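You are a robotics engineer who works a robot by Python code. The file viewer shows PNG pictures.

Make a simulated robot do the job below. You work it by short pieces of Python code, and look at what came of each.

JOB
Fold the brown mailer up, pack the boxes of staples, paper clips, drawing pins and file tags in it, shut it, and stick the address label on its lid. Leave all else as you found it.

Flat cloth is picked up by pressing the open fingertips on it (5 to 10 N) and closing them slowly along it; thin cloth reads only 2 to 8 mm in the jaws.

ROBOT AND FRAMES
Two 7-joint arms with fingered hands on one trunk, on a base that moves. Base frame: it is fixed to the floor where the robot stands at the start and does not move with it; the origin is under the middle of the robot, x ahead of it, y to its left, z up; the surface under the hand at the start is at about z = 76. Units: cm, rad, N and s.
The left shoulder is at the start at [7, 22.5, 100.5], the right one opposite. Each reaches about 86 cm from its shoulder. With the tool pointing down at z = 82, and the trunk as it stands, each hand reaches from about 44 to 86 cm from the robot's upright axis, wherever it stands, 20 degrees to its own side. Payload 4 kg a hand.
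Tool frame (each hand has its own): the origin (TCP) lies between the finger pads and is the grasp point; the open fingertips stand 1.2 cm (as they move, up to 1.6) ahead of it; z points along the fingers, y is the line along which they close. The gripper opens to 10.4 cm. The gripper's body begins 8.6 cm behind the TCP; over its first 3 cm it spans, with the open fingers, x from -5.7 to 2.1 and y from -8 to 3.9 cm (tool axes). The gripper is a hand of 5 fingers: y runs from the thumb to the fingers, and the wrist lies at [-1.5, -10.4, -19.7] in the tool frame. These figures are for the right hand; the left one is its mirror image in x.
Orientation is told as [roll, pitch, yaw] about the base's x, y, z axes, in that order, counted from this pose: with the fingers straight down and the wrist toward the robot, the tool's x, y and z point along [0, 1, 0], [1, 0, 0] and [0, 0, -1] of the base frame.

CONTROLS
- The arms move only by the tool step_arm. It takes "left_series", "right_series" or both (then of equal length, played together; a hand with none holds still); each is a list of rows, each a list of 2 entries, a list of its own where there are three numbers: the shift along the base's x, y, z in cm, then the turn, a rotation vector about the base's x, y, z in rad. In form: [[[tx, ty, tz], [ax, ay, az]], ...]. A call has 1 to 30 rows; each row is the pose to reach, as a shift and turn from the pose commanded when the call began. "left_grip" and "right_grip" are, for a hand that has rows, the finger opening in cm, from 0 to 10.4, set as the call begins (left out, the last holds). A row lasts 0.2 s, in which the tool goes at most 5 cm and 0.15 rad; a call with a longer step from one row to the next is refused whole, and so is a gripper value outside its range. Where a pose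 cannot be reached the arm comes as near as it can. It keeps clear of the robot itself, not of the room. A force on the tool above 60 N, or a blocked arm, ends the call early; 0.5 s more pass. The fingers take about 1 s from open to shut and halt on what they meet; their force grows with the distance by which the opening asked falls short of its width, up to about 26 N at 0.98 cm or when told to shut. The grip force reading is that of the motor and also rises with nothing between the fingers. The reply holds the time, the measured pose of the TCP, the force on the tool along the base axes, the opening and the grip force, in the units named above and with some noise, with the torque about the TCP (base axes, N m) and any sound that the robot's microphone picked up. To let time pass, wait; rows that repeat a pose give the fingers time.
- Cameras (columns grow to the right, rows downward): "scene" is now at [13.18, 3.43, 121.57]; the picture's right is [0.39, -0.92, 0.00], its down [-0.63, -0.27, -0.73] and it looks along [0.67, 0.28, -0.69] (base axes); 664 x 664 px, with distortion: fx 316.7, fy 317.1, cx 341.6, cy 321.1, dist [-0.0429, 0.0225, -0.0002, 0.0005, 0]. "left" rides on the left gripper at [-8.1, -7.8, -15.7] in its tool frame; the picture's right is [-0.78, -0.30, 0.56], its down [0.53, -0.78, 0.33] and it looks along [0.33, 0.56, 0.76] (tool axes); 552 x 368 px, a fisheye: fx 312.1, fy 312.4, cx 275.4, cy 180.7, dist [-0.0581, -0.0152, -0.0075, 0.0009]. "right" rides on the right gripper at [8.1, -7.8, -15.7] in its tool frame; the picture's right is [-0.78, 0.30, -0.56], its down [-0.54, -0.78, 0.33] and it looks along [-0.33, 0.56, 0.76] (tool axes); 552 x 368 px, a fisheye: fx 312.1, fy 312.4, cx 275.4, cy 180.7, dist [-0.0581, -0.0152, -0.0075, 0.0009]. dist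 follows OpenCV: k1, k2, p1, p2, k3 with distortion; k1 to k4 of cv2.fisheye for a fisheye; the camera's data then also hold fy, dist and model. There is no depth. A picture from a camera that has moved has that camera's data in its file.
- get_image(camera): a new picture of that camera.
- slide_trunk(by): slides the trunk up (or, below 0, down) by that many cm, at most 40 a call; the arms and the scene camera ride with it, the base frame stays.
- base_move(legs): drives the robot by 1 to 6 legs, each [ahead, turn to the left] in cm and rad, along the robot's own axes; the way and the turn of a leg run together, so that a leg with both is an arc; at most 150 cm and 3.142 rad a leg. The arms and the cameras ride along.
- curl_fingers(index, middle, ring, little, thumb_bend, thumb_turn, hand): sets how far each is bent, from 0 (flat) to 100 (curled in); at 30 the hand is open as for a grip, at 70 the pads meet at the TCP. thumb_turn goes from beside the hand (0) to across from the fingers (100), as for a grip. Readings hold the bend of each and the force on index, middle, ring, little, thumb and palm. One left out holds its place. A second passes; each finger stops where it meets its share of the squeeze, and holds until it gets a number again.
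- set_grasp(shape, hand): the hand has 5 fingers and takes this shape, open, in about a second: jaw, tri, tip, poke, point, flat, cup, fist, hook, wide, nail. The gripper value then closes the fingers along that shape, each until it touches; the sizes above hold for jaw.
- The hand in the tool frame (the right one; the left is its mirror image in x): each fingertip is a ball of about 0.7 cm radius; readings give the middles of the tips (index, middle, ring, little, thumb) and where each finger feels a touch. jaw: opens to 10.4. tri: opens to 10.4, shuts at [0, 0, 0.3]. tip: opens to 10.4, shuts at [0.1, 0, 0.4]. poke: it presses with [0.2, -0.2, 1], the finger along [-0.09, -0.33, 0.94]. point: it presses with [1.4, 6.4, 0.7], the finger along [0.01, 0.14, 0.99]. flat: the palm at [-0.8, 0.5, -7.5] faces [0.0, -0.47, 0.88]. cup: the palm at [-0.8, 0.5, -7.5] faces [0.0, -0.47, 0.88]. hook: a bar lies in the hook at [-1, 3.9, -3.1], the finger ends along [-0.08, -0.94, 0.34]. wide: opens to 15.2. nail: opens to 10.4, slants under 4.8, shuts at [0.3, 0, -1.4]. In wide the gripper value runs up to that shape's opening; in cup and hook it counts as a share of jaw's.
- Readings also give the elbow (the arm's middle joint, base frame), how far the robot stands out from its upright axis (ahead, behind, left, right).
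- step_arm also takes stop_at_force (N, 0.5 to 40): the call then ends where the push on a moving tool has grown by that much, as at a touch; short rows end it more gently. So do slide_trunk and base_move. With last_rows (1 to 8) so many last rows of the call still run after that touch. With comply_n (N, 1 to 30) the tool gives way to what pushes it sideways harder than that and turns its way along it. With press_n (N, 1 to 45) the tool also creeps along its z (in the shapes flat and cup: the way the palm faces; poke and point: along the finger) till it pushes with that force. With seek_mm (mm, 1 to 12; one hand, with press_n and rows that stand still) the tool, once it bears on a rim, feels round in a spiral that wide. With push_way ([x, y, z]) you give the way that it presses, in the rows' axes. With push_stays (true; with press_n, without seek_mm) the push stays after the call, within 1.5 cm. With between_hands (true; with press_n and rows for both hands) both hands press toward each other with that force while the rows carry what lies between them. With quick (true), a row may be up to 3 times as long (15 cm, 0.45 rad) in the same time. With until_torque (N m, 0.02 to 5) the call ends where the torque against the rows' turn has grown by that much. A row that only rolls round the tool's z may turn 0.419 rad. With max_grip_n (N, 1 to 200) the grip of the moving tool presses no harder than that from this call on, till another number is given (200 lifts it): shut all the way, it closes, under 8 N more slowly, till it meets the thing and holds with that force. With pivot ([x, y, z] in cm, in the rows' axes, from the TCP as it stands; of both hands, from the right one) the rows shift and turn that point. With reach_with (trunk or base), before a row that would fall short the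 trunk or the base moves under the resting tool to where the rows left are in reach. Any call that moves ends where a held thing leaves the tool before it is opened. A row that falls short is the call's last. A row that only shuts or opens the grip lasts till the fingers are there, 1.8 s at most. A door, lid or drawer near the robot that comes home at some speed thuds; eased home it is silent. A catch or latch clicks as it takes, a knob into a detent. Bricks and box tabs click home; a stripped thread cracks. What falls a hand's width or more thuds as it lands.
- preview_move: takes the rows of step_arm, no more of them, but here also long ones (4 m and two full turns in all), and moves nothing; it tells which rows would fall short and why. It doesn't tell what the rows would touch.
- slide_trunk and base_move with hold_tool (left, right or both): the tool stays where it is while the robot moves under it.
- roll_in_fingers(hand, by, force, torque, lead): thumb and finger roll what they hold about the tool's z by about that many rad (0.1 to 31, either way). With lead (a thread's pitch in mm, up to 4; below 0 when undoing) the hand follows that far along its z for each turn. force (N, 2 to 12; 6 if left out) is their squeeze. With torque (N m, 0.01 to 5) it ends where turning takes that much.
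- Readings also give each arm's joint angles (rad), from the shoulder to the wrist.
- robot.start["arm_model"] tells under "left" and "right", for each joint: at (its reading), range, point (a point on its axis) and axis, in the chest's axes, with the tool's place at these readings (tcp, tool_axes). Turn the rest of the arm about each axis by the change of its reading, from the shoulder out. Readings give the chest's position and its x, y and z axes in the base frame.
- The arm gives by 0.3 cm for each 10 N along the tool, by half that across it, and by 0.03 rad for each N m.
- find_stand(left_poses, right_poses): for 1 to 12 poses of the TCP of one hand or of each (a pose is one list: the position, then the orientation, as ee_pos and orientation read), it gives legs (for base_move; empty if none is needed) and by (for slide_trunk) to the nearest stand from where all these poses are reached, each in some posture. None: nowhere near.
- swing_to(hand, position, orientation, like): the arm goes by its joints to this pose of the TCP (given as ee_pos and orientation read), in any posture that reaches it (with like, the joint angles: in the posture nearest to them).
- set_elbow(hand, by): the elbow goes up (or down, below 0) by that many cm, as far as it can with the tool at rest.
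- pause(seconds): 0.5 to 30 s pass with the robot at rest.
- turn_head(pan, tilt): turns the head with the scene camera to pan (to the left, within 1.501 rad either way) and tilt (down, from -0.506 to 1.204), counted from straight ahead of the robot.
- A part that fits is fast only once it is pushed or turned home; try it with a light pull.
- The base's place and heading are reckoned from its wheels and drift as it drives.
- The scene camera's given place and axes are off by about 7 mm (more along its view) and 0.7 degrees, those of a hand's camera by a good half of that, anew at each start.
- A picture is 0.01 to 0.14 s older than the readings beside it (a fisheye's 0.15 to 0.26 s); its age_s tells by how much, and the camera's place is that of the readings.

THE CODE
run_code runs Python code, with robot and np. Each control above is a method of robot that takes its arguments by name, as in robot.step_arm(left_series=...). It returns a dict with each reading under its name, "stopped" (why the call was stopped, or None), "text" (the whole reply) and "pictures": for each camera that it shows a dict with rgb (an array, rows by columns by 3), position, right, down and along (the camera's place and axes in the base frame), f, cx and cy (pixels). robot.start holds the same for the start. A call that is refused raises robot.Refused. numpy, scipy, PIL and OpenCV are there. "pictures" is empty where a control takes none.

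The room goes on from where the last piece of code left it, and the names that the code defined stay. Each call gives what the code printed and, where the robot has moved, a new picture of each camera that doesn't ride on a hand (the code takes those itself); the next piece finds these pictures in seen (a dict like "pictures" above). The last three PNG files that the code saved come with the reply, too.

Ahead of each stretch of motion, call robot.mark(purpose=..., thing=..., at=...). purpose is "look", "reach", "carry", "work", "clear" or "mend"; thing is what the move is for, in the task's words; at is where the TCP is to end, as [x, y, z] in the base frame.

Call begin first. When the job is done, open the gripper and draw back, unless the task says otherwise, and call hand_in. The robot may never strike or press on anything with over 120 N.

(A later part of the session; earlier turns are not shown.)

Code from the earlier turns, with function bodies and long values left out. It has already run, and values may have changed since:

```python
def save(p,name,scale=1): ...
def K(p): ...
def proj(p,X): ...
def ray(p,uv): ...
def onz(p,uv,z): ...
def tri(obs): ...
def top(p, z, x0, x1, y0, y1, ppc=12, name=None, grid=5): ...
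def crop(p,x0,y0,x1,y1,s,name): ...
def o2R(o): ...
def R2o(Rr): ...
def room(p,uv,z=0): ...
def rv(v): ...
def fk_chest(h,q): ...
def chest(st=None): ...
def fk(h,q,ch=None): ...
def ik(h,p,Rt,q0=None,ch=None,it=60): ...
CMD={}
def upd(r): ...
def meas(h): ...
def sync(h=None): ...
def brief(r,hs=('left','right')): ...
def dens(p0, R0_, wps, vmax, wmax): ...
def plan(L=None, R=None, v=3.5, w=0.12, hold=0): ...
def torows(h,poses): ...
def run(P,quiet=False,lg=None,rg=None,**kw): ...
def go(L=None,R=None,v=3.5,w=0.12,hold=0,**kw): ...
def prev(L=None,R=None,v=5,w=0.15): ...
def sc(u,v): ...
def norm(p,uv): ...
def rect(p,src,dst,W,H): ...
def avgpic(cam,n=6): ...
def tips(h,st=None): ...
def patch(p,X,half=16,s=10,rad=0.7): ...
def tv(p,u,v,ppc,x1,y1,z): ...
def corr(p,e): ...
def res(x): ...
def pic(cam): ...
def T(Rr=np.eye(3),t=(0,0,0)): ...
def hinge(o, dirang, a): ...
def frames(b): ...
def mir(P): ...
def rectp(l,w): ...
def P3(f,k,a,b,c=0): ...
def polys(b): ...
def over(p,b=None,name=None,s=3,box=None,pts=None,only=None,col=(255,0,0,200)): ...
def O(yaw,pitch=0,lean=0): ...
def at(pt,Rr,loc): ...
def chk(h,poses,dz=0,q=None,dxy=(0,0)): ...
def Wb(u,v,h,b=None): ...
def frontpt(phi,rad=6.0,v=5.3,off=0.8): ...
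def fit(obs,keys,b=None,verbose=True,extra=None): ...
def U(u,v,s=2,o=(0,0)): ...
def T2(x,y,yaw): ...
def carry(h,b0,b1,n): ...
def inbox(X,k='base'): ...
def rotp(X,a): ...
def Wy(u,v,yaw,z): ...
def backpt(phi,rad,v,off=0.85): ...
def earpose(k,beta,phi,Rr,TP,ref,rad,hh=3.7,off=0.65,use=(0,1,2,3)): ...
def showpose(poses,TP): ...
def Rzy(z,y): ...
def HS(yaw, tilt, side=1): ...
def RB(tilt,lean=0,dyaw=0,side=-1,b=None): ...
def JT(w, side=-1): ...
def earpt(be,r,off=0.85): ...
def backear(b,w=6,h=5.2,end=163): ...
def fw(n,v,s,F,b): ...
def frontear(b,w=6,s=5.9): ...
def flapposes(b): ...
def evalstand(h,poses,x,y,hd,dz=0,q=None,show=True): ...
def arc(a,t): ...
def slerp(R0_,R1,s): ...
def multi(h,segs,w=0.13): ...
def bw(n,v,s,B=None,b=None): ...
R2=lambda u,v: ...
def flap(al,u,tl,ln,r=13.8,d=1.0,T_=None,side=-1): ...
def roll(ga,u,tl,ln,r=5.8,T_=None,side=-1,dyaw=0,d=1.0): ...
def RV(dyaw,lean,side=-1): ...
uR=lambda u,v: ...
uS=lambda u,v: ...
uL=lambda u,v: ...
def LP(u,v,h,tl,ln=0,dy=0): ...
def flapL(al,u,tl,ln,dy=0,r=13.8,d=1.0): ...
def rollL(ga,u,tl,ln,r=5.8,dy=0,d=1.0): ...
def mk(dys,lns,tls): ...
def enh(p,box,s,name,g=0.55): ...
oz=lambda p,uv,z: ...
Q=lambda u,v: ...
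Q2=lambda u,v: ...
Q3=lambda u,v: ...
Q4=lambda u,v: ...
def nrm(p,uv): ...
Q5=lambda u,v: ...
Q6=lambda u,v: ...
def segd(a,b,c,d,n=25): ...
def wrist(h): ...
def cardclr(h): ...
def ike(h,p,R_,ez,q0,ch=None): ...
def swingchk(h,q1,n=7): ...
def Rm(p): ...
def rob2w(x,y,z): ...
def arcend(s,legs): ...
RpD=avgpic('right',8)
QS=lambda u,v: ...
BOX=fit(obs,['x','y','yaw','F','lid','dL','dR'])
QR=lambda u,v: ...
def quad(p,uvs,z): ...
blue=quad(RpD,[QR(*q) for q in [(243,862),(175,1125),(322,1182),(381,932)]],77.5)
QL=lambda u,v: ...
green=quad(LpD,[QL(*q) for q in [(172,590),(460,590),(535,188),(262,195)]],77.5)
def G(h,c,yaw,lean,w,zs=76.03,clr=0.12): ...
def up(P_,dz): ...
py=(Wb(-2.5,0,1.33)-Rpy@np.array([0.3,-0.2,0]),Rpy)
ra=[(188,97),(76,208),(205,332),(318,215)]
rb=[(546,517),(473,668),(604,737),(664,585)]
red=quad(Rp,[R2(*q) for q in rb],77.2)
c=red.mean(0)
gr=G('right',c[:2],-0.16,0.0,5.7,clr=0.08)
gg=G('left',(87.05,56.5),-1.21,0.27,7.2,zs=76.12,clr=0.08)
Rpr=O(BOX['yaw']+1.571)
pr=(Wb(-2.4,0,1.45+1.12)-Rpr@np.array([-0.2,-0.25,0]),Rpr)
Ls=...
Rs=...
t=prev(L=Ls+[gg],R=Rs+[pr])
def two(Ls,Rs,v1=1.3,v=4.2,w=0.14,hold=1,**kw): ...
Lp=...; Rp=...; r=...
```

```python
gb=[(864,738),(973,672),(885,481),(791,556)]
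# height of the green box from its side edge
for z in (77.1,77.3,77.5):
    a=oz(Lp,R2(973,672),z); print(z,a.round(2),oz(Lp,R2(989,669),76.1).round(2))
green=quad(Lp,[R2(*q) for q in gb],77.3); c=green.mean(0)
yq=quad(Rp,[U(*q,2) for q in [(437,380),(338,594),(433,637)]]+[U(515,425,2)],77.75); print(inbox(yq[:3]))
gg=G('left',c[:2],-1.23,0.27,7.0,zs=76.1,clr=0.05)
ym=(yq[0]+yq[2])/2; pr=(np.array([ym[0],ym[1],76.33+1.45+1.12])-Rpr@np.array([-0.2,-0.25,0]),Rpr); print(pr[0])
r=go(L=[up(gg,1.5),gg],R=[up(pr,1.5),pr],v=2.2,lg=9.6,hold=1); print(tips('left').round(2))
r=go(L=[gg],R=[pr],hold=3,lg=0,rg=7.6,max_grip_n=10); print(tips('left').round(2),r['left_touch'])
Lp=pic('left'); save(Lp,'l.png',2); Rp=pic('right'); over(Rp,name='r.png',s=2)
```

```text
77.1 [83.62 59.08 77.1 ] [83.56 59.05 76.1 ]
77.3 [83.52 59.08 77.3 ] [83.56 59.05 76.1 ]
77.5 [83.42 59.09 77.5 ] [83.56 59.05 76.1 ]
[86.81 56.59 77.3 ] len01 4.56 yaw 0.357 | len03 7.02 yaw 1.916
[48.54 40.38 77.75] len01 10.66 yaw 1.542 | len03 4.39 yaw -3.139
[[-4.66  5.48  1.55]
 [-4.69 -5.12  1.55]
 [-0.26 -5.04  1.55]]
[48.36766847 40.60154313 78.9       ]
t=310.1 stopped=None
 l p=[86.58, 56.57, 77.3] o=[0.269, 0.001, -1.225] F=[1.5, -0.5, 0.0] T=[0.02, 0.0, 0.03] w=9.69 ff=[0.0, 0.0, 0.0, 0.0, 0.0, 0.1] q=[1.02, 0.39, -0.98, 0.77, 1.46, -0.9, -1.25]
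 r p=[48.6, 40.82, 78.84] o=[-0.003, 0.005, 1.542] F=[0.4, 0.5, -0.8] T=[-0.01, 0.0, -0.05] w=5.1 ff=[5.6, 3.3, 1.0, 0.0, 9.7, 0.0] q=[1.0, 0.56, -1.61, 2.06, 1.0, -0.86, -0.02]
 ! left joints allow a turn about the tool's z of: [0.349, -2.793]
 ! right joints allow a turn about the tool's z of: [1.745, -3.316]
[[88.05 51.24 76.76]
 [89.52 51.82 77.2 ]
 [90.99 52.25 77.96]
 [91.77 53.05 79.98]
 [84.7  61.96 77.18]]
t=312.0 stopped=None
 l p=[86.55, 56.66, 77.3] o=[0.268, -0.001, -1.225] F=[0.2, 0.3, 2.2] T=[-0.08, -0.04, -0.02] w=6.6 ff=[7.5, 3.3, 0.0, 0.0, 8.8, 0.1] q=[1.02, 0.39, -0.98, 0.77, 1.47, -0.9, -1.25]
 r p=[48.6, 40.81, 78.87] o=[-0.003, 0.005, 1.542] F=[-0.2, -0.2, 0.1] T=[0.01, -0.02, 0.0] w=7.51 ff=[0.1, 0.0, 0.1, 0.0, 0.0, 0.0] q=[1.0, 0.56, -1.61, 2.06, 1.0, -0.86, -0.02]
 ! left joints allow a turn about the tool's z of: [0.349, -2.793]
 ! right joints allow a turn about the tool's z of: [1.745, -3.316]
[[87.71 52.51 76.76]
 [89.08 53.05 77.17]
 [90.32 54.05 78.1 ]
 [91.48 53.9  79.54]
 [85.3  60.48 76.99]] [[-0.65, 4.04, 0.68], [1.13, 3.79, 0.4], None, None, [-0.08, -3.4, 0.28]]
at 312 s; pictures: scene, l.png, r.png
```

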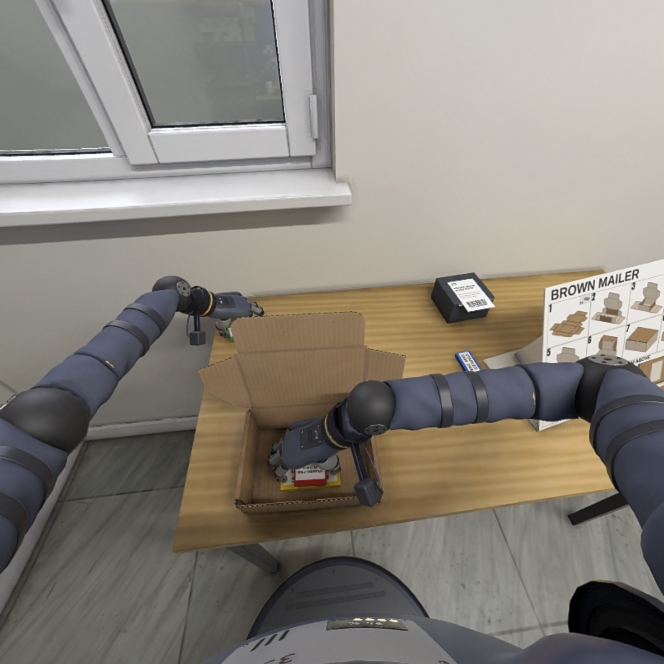

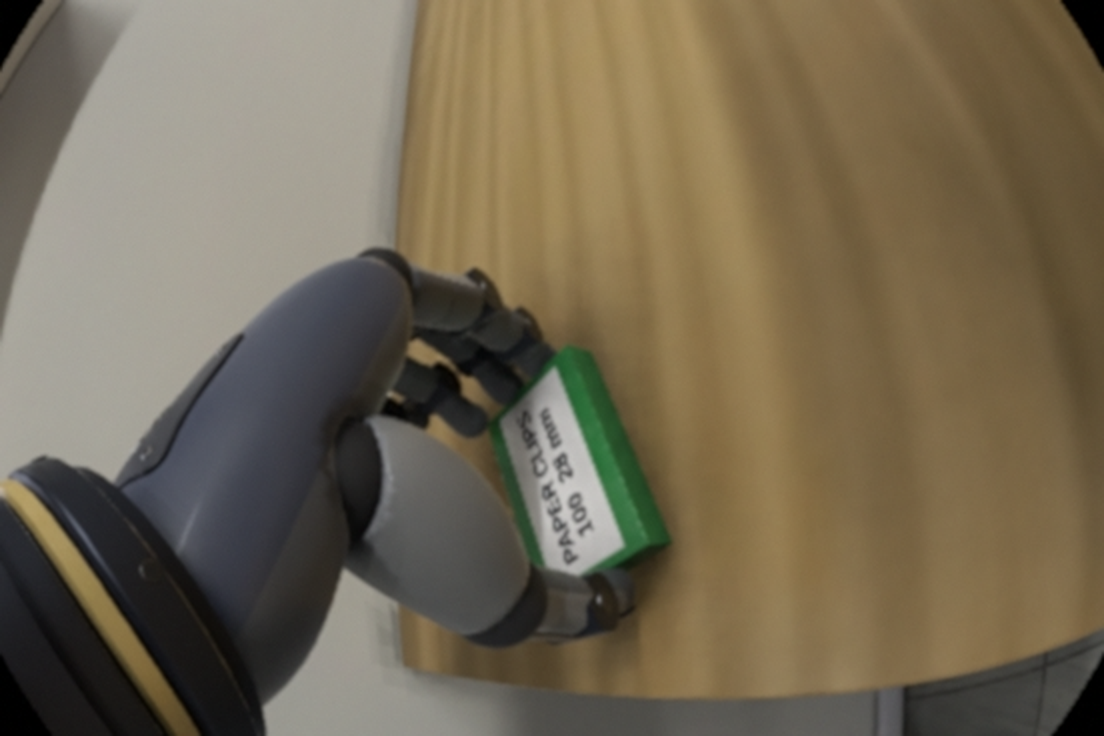

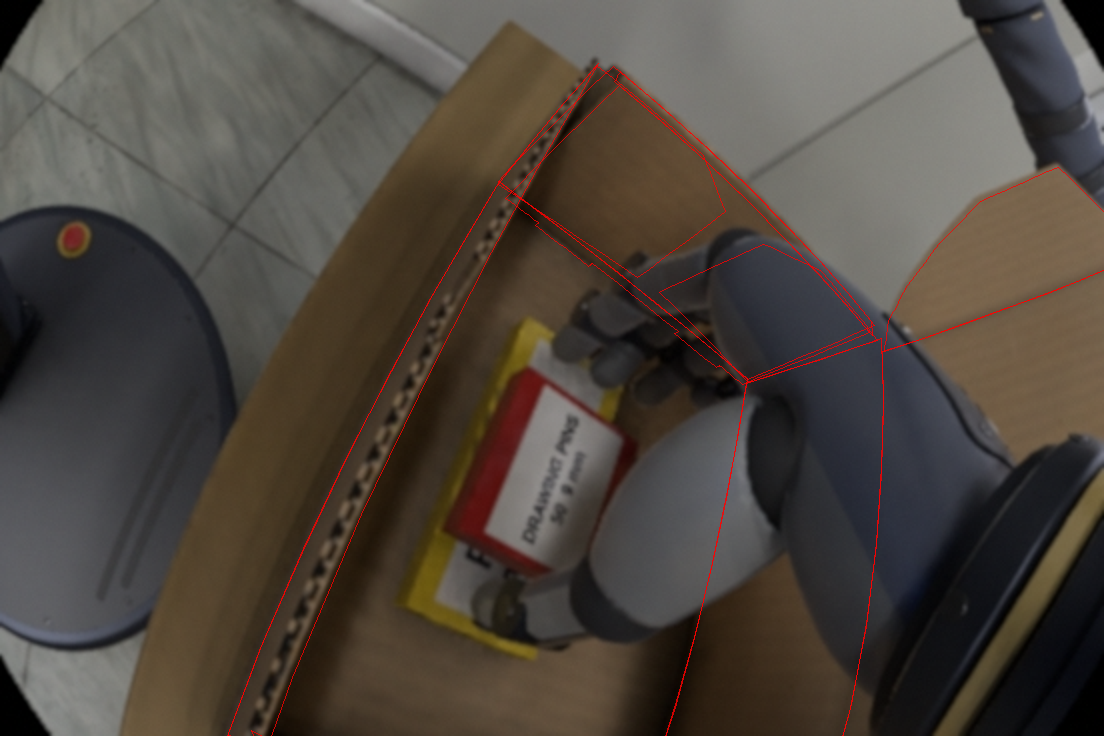

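```python
gbl=G('right',(69.67,1.64),0.126,0.25,6.4,zs=76.1,clr=0.08); print(gbl[0])
Rpg=O(BOX['yaw']-1.571,0,0.27); pg=(Wb(3.0,0,1.27)-O(BOX['yaw']-1.571)@np.array([0.27,0.3,0]),Rpg)
Ls=[up(gg,2.5),(gg[0]+[-3,3,11],gg[1]),(np.array([68,67,97.]),O(-1.3,0,0.27)),(np.array([53,66,97.]),O(-1.55,0,0.27)),(np.array([51.5,50,92.]),Rpg),up(pg,8.3)]
Rs=[up(pr,2.5),up(pr,9),(np.array([48.5,27,90.]),O(1.45)),(np.array([54,13,90.]),O(1.0,0,-0.1)),(np.array([65,5,88.]),O(0.35,0,-0.25)),up(gbl,7)]
chk('left',Ls+[pg]); chk('right',Rs+[gbl]); t=prev(L=Ls+[pg],R=Rs+[gbl])
if 'short' not in t:
    robot.mark(purpose='carry',thing='box of paper clips (right hand reaches for the staples)',at=list(map(float,pg[0].round(1))))
    r=two(Ls,Rs,rg=9.0); print(cardclr('right'))
    Lp=pic('left'); over(Lp,name='l.png',s=2); Rp=avgpic('right',6); over(Rp,name='r.png',s=2.5,pts=blue,only=[])
```

```text
[69.63929978  1.88236177 77.46445297]
l [86.6 56.5 79.9] err 0.0 0.00 q [ 1.02  0.41 -0.92  0.85  1.39 -0.97 -1.19] margin 0.81 elb [ 49.  72. 102.] wr [79. 65. 99.]
l [83.6 59.5 88.4] err 0.0 0.00 q [ 1.04  0.61 -0.89  1.18  1.39 -1.11 -0.99] margin 0.90 elb [ 47.  78. 104.] wr [ 76.  68. 108.]
l [68. 67. 97.] err 0.0 0.00 q [ 0.9   1.16 -0.76  1.84  1.65 -1.17 -0.86] margin 0.68 elb [ 35.  90. 110.] wr [ 62.  76. 116.]
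l [53. 66. 97.] err 0.0 0.00 q [ 0.65  1.64 -0.72  2.26  2.01 -0.92 -1.15] margin 0.25 elb [ 23.  94. 119.] wr [ 49.  76. 116.]
l [51.5 50.  92. ] err 0.0 0.00 q [ 0.73  1.04 -0.89  2.43  1.29 -1.11 -0.49] margin 0.09 elb [ 35.  88. 105.] wr [ 48.  61. 111.]
l [53.8 40.3 85.9] err 0.0 0.00 q [ 0.77  0.69 -1.14  2.23  0.95 -1.12 -0.34] margin 0.28 elb [42. 80. 99.] wr [ 50.  51. 105.]
l [53.8 40.3 77.6] err 0.0 0.00 q [ 0.63  0.68 -1.22  2.08  0.83 -0.95 -0.45] margin 0.43 elb [39. 80. 96.] wr [50. 51. 97.]
r [48.4 40.6 81.4] err 0.0 0.00 q [ 0.9   0.57 -1.43  2.12  1.01 -1.01 -0.07] margin 0.40 elb [ 45.  -1. 100.] wr [ 50.  30. 101.]
r [48.4 40.6 87.9] err 0.0 0.00 q [ 0.99  0.56 -1.33  2.21  1.12 -1.14  0.  ] margin 0.30 elb [ 47.  -0. 102.] wr [ 50.  30. 108.]
r [48.5 27.  90. ] err 0.0 0.00 q [ 0.96  1.06 -1.2   2.38  1.38 -1.02 -0.23] margin 0.13 elb [ 37. -12. 108.] wr [ 49.  16. 110.]
r [54. 13. 90.] err 0.0 0.00 q [ 0.82  1.48 -1.09  2.33  1.36 -0.77 -0.19] margin 0.18 elb [ 26. -17. 115.] wr [ 48.   4. 110.]
r [65.  5. 88.] err 0.0 0.00 q [ 0.8   1.29 -1.03  2.11  0.76 -1.02  0.52] margin 0.40 elb [ 31. -16. 111.] wr [ 54.   5. 107.]
r [69.6  1.9 84.5] err 0.0 0.00 q [ 0.78  1.15 -1.03  1.9   0.64 -1.07  0.64] margin 0.62 elb [ 34. -14. 107.] wr [ 59.   4. 104.]
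r [69.6  1.9 77.5] err 0.0 0.00 q [ 0.67  1.07 -1.06  1.78  0.5  -0.95  0.7 ] margin 0.73 elb [ 34. -13. 104.] wr [59.  4. 97.]
every row is in reach
left fingertips at the last pose, as now bent (base frame): [[53.4, 36.0, 76.9], [55.0, 36.0, 77.3], [56.5, 36.5, 78.2], [57.5, 35.9, 79.7], [54.1, 44.3, 77.2]]
right fingertips at the last pose, as now bent (base frame): [[74.1, 3.0, 76.8], [74.4, 1.4, 77.2], [74.6, -0.2, 78.0], [74.9, -1.1, 79.7], [65.2, 1.3, 77.1]]
t=317.2 stopped=None
 l p=[54.05, 40.19, 85.69] o=[0.27, 0.001, -1.601] F=[-0.3, 0.5, -0.5] T=[0.01, -0.01, 0.04] w=6.9 ff=[5.3, 3.3, 0.0, 0.0, 8.6, 0.1] q=[0.79, 0.69, -1.16, 2.22, 0.96, -1.11, -0.34]
 r p=[69.99, 1.91, 84.33] o=[-0.253, 0.001, 0.121] F=[0.5, -0.8, -0.6] T=[-0.03, 0.01, -0.02] w=8.82 ff=[0.0, 0.0, 0.0, 0.0, 0.0, 0.0] q=[1.07, 1.18, -1.39, 1.88, 0.66, -1.0, 0.76]
 ! left joints allow a turn about the tool's z of: [3.84, -2.269]
 ! right joints allow a turn about the tool's z of: [2.443, -3.316]
(np.float64(10.5), array([ 35., -14., 111.]), array([ 59.,   4., 104.]))
at 317 s; pictures: scene, l.png, r.png
```

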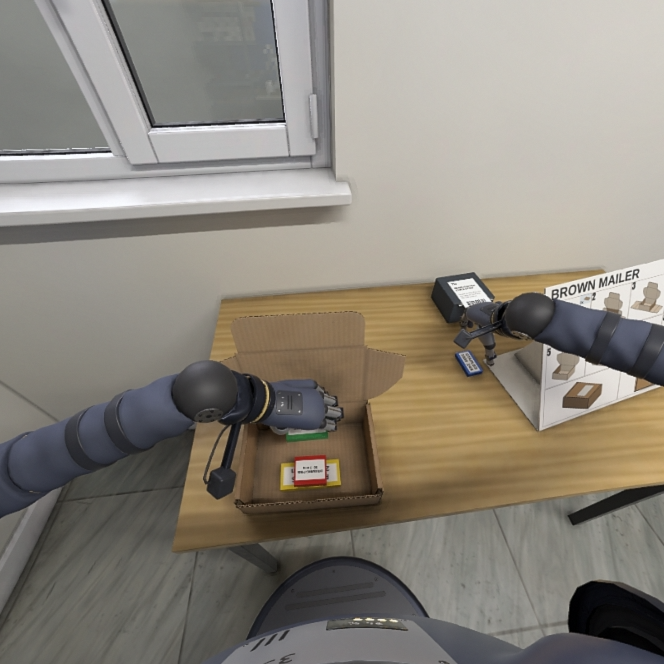

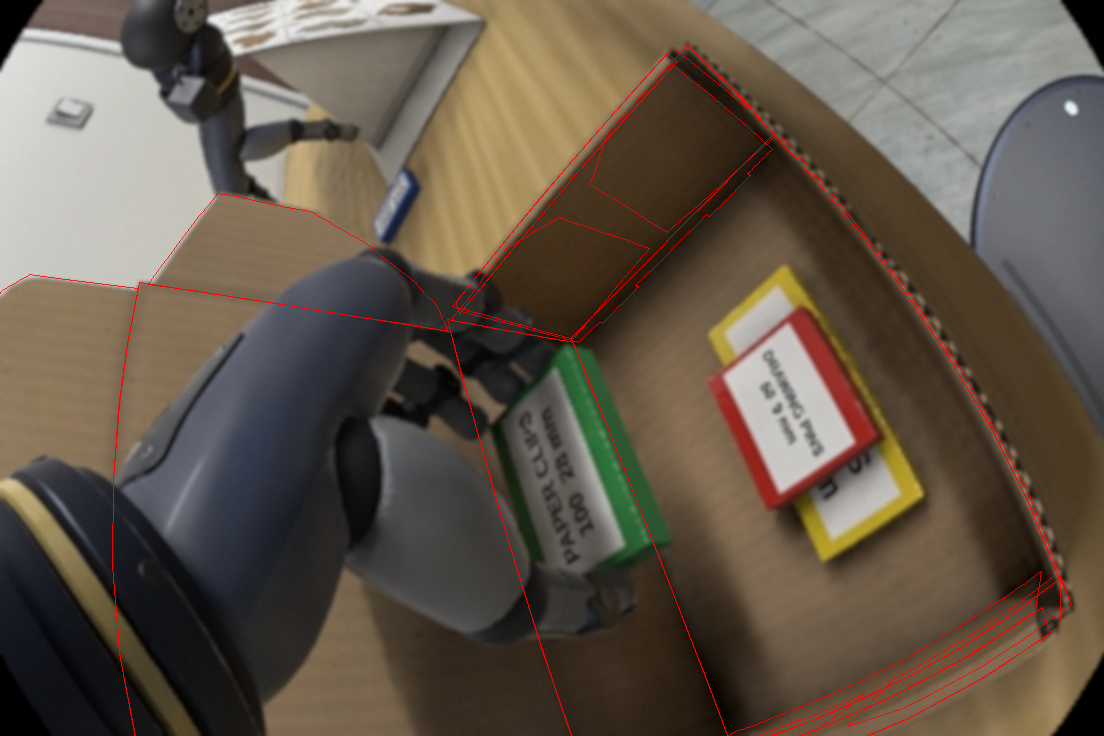

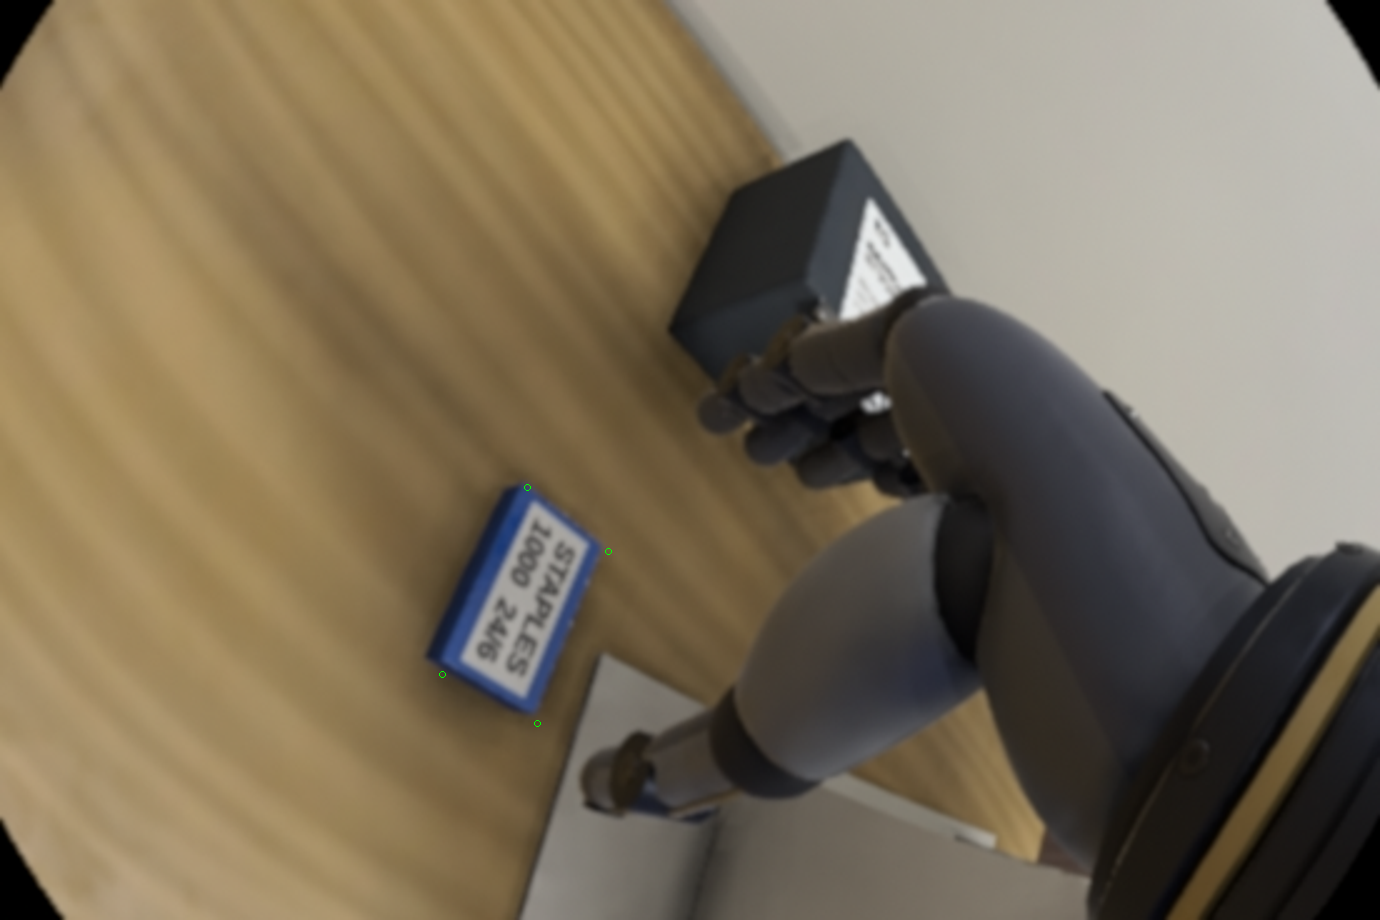

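```python
RpF=Rp
blue=quad(Rp,[R2(*q) for q in [(524,484),(441,664),(533,713),(603,547)]],77.3); c=blue.mean(0)
print(oz(Rp,R2(441,664),77.3).round(2),oz(Rp,R2(427,656),76.1).round(2))
gbl=G('right',c[:2],0.13,0.25,6.4,zs=76.1,clr=0.05); gbl=(gbl[0]+[-0.2,0,0],gbl[1])
pg=(pg[0]+[-0.1,0,0],pg[1])
r=go(L=[up(pg,1.5),pg],R=[up(gbl,1.5),gbl],v=2.2,hold=1); print(tips('right').round(2),cardclr('right'))
r=go(L=[pg],R=[gbl],hold=3,lg=8.9,rg=0,max_grip_n=10); print(tips('right').round(2),r['right_touch'])
Lp=pic('left'); over(Lp,name='l.png',s=2); Rp=pic('right'); save(Rp,'r.png',2)
```

```text
[69.87  1.77 77.3 ] len01 6.33 yaw 0.124 | len03 3.67 yaw 1.722
[66.42  3.16 77.3 ] [66.68  3.13 76.1 ]
t=318.6 stopped=None
 l p=[53.79, 40.24, 77.65] o=[0.273, -0.003, -1.599] F=[0.3, 1.0, 4.4] T=[-0.12, 0.0, -0.01] w=6.89 ff=[8.1, 3.3, 0.0, 0.0, 9.1, 0.0] q=[0.65, 0.68, -1.24, 2.08, 0.84, -0.93, -0.44]
 r p=[69.83, 2.09, 77.27] o=[-0.253, 0.006, 0.13] F=[-0.2, -0.2, 0.5] T=[-0.02, 0.03, -0.01] w=8.82 ff=[0.1, 0.0, 0.0, 0.1, 0.0, 0.0] q=[0.97, 1.1, -1.45, 1.77, 0.52, -0.88, 0.86]
 ! left joints allow a turn about the tool's z of: [3.84, -2.269]
 ! right joints allow a turn about the tool's z of: [2.443, -3.316]
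[[74.88  3.21 76.69]
 [75.1   1.59 77.08]
 [75.29  0.12 77.89]
 [75.47 -0.93 79.96]
 [64.6   1.38 77.06]] (np.float64(9.2), array([ 36., -13., 108.]), array([59.,  4., 97.]))
t=321.4 stopped=None
 l p=[53.79, 40.23, 77.64] o=[0.273, -0.003, -1.599] F=[0.8, -0.7, 0.6] T=[0.02, -0.02, 0.0] w=8.98 ff=[0.0, 0.0, 0.0, 0.0, 0.1, 0.0] q=[0.65, 0.68, -1.24, 2.08, 0.83, -0.93, -0.44]
 r p=[69.82, 2.2, 77.42] o=[-0.254, 0.003, 0.13] F=[-0.2, 0.4, 1.7] T=[0.03, -0.05, 0.04] w=5.88 ff=[7.1, 3.1, 0.0, 0.0, 8.6, 0.1] q=[0.97, 1.11, -1.45, 1.77, 0.52, -0.88, 0.86]
 ! left joints allow a turn about the tool's z of: [3.84, -2.269]
 ! right joints allow a turn about the tool's z of: [2.443, -3.316]
[[ 7.351e+01  3.120e+00  7.689e+01]
 [ 7.373e+01  1.530e+00  7.727e+01]
 [ 7.341e+01 -6.000e-02  7.804e+01]
 [ 7.367e+01 -1.070e+00  7.961e+01]
 [ 6.624e+01  1.670e+00  7.712e+01]] [[0.63, 3.51, 0.62], [-1.12, 3.3, 0.48], None, None, [-0.04, -3.13, 0.36]]
at 321 s; pictures: scene, l.png, r.png
```

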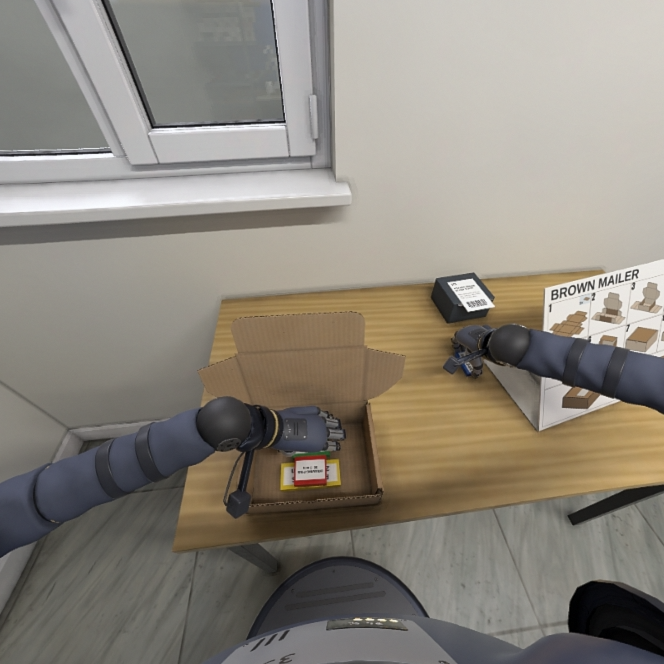

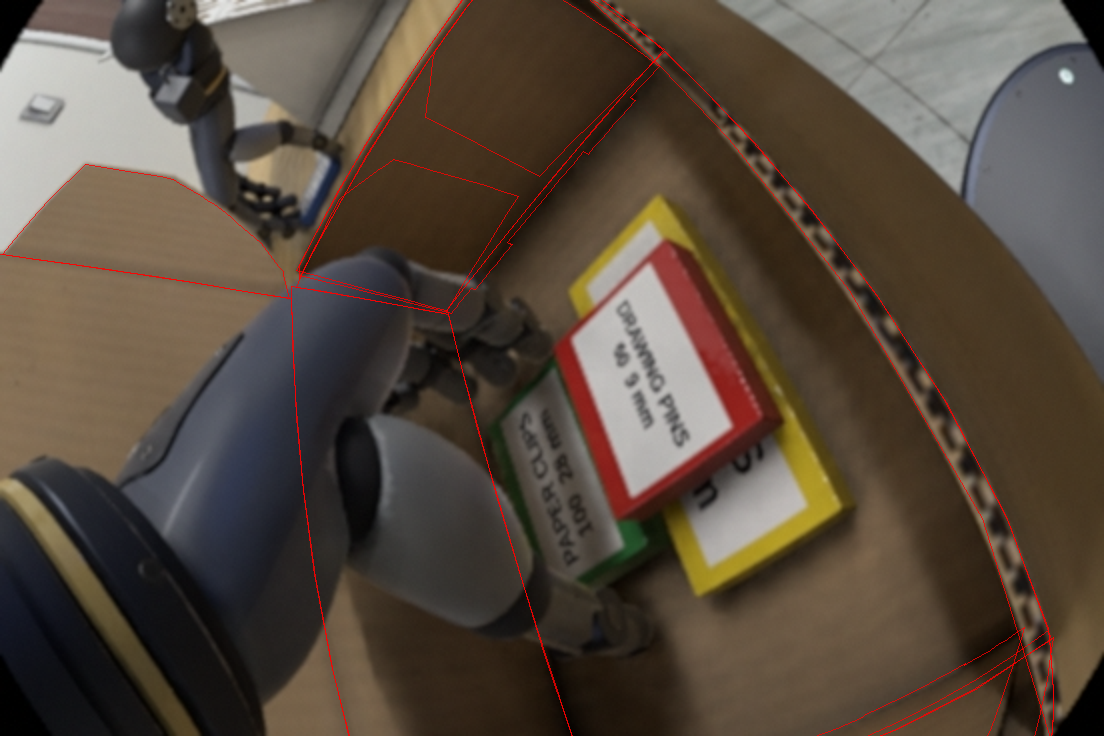

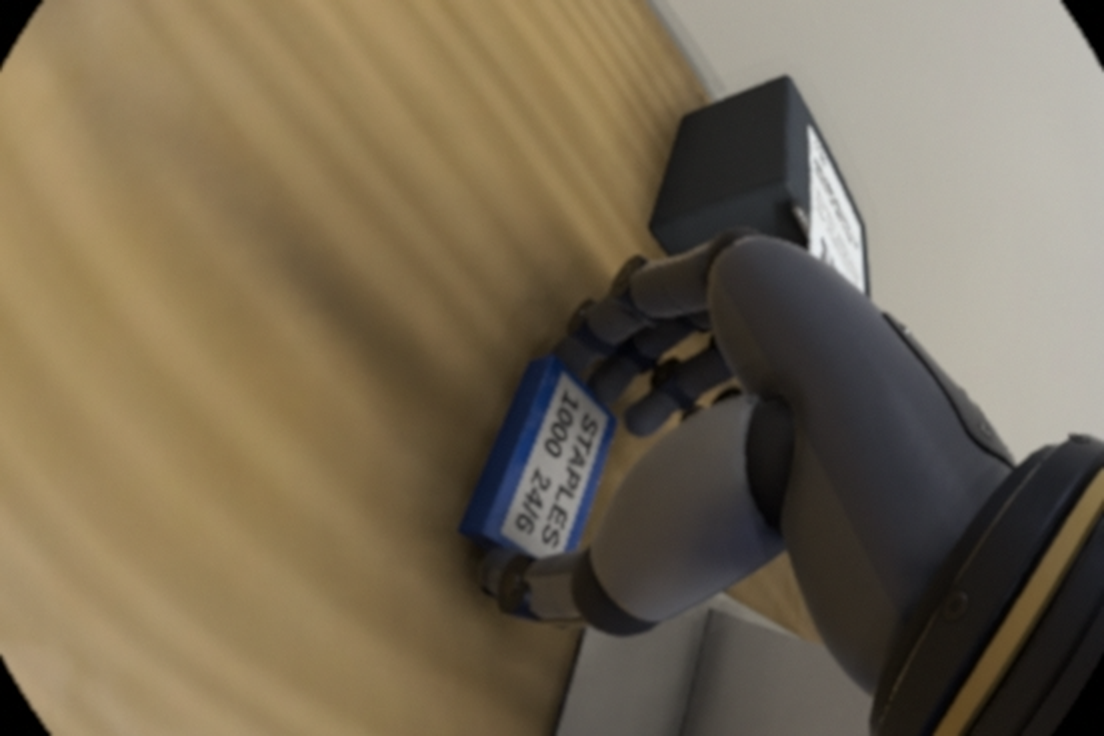

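```python
Rpb=O(BOX['yaw']+1.571,0,-0.25); pb=(Wb(3.0,0.2,1.25+1.3)-O(BOX['yaw']+1.571)@np.array([-0.4,0.1,0]),Rpb)
Ls=[up(pg,3),(pg[0]+[-1,0,10.5],pg[1]),(np.array([51.5,52,95.]),O(-1.45,0,0.2)),(np.array([52,62,102.]),O(-1.1,0,0.1)),(np.array([54,63,107.]),O(-0.8,0.1,0.05)),(np.array([56,61,110.]),O(-0.55,0.15,0))]
Rs=[up(gbl,2.5),(gbl[0]+[-1,1,7],gbl[1]),(np.array([62,8,88.]),O(0.6,0,-0.22)),(np.array([52.5,16,90.]),O(1.35,0,-0.2)),(np.array([51.5,30,90.]),Rpb),up(pb,7)]
t=prev(L=Ls,R=Rs+[pb])
if 'short' not in t:
    robot.mark(purpose='carry',thing='box of staples',at=list(map(float,pb[0].round(1))))
    r=two(Ls,Rs)
    Lp=pic('left'); over(Lp,name='l.png',s=2); Rp=avgpic('right',4); over(Rp,name='r.png',s=2)
```

```text
every row is in reach
left fingertips at the last pose, as now bent (base frame): [[60.3, 57.8, 110.2], [61.1, 59.3, 110.2], [62.0, 60.7, 110.6], [62.5, 62.1, 112.2], [51.8, 63.7, 108.8]]
right fingertips at the last pose, as now bent (base frame): [[53.4, 44.0, 78.2], [55.0, 43.9, 78.6], [56.6, 43.3, 79.4], [57.6, 43.5, 80.9], [53.7, 36.6, 78.4]]
t=326.6 stopped=None
 l p=[56.09, 61.1, 109.87] o=[-0.002, -0.149, -0.552] F=[-0.5, 0.1, 0.9] T=[0.01, 0.02, 0.02] w=8.98 ff=[0.1, 0.0, 0.0, 0.1, 0.1, 0.1] q=[1.05, 1.39, -0.57, 2.4, 1.53, -1.25, 0.47]
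 r p=[53.75, 40.35, 85.76] o=[-0.249, 0.0, 1.541] F=[1.4, 0.8, 0.3] T=[-0.02, 0.0, 0.01] w=5.87 ff=[5.4, 3.2, 0.1, 0.0, 8.7, 0.0] q=[1.1, 0.58, -1.52, 2.17, 0.87, -0.97, 0.01]
 ! left joints allow a turn about the tool's z of: [3.665, -0.524]
 ! right joints allow a turn about the tool's z of: [2.094, -3.665]
at 327 s; pictures: scene, l.png, r.png
```

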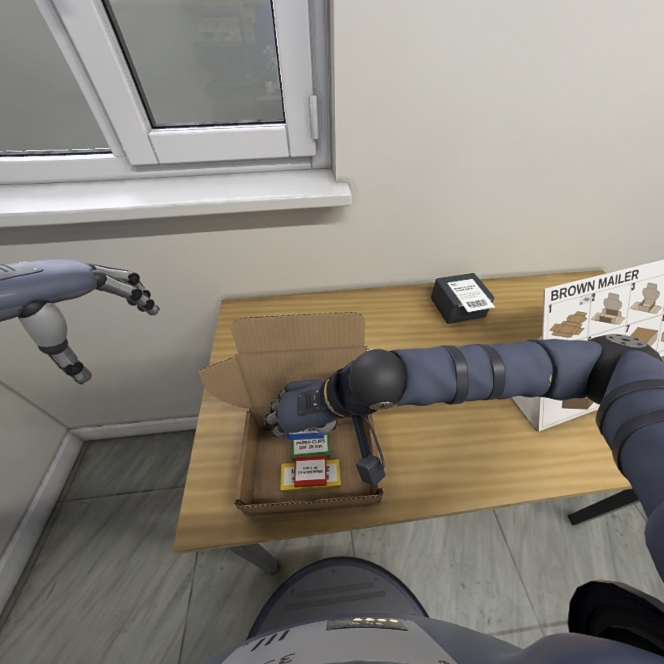

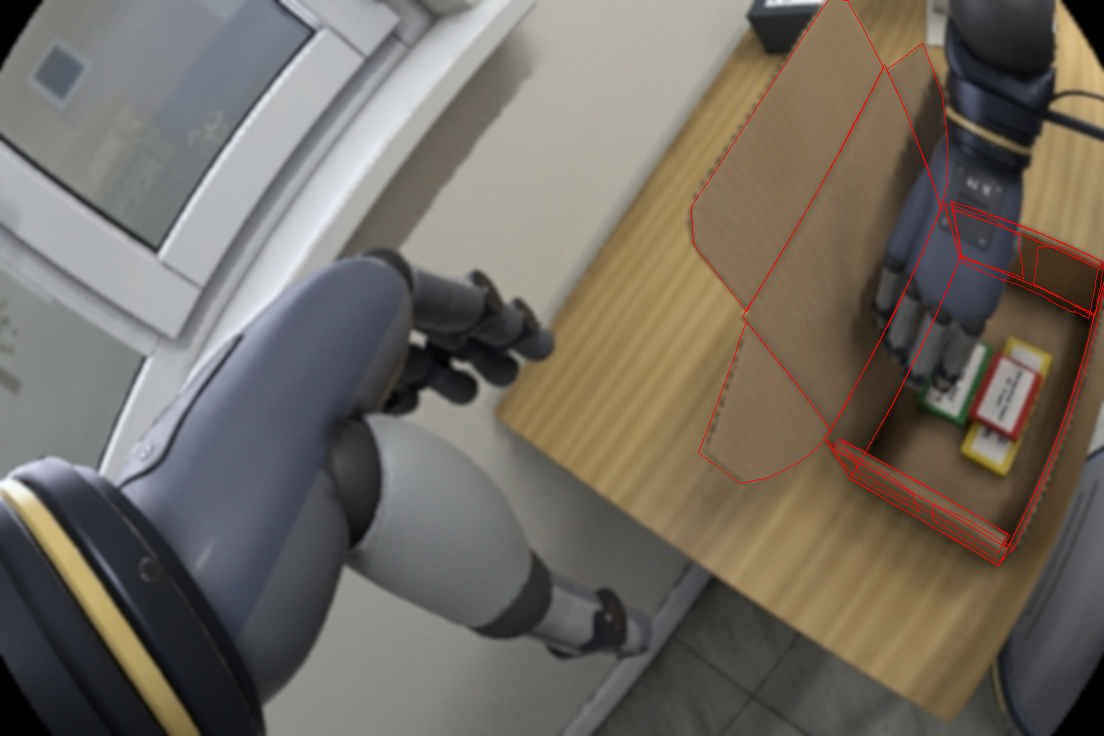

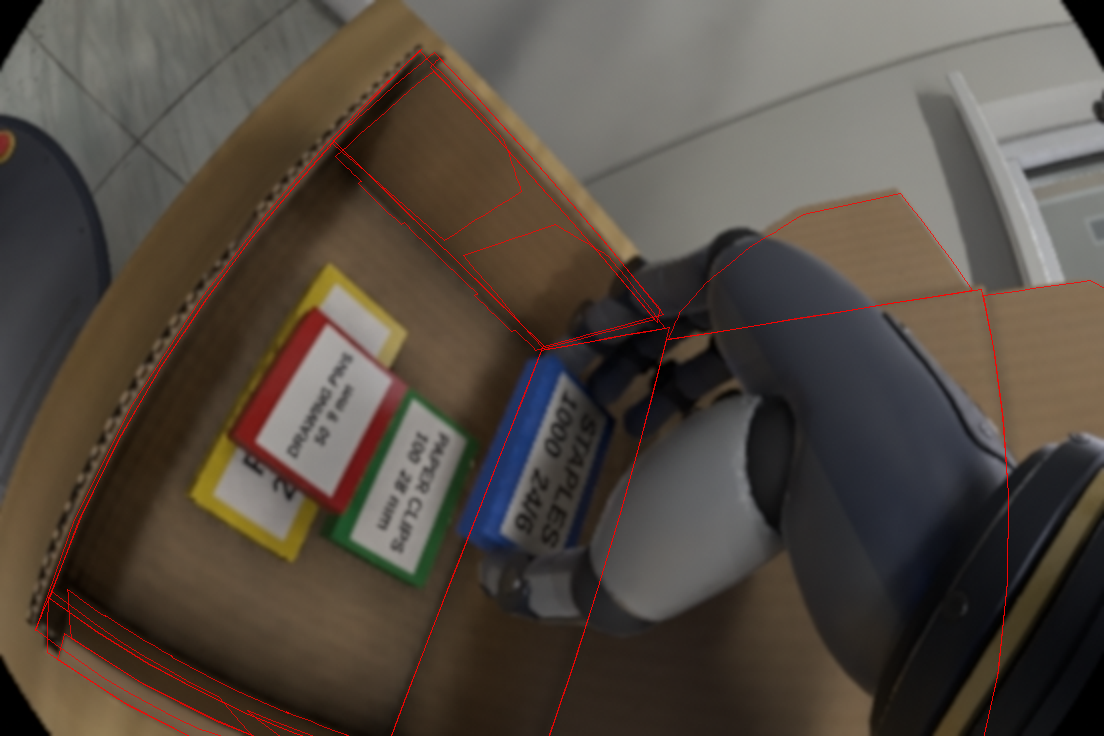

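```python
gq=quad(Rp,[U(*q,2) for q in [(411,391),(329,537),(419,587),(477,445)]],77.55); print(inbox(gq.mean(0)))
c=gq.mean(0); pb=(np.array([c[0],c[1],78.85])-O(BOX['yaw']+1.571)@np.array([-0.4,0.1,0]),Rpb); print(pb[0])
r=go(R=[up(pb,1.5),pb],v=2.2,hold=1)
r=go(R=[pb],hold=2,rg=8.2)
robot.mark(purpose='clear',thing='box of staples',at=[55,16,97])
r=two(None,[up(pb,2.5),(pb[0]+[-1,0,9.5],pb[1]),(np.array([52.5,28,93.]),O(1.45,0,-0.1)),(np.array([54,14,97.]),O(1.4,0.2,0))],v1=1.5)
S=avgpic('scene',6); over(S,name='s.png',s=5,box=(185,300,420,530))
```

```text
[54.19 40.05 77.55] len01 7.00 yaw 1.506 | len03 4.32 yaw 3.115
[[3.18 0.09 1.35]]
[53.79141035 39.95940593 78.85      ]
t=327.9 stopped=None
 r p=[53.87, 40.15, 78.8] o=[-0.251, -0.002, 1.541] F=[-0.1, -0.8, 4.9] T=[0.04, 0.0, -0.01] w=5.87 ff=[5.6, 3.8, 0.3, 0.0, 9.2, 0.0] q=[0.97, 0.58, -1.58, 2.05, 0.74, -0.85, -0.04]
 ! right joints allow a turn about the tool's z of: [2.269, -3.665]
t=330.2 stopped=None
 r p=[53.89, 40.17, 78.82] o=[-0.251, -0.002, 1.541] F=[0.5, 0.5, -0.5] T=[0.01, 0.0, 0.04] w=8.31 ff=[0.1, 0.0, 0.0, 0.1, 0.0, 0.1] q=[0.97, 0.58, -1.58, 2.05, 0.74, -0.85, -0.04]
 ! right joints allow a turn about the tool's z of: [2.269, -3.665]
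t=333.2 stopped=None
 r p=[54.3, 14.0, 96.84] o=[0.001, -0.203, 1.4] F=[0.8, -0.6, 0.4] T=[0.0, 0.04, -0.03] w=8.31 ff=[0.1, 0.0, 0.0, 0.1, 0.0, 0.0] q=[1.1, 1.47, -1.2, 2.11, 2.17, -0.95, -1.01]
 ! right joints allow a turn about the tool's z of: [1.047, -2.793]
at 333 s; pictures: scene, s.png
```

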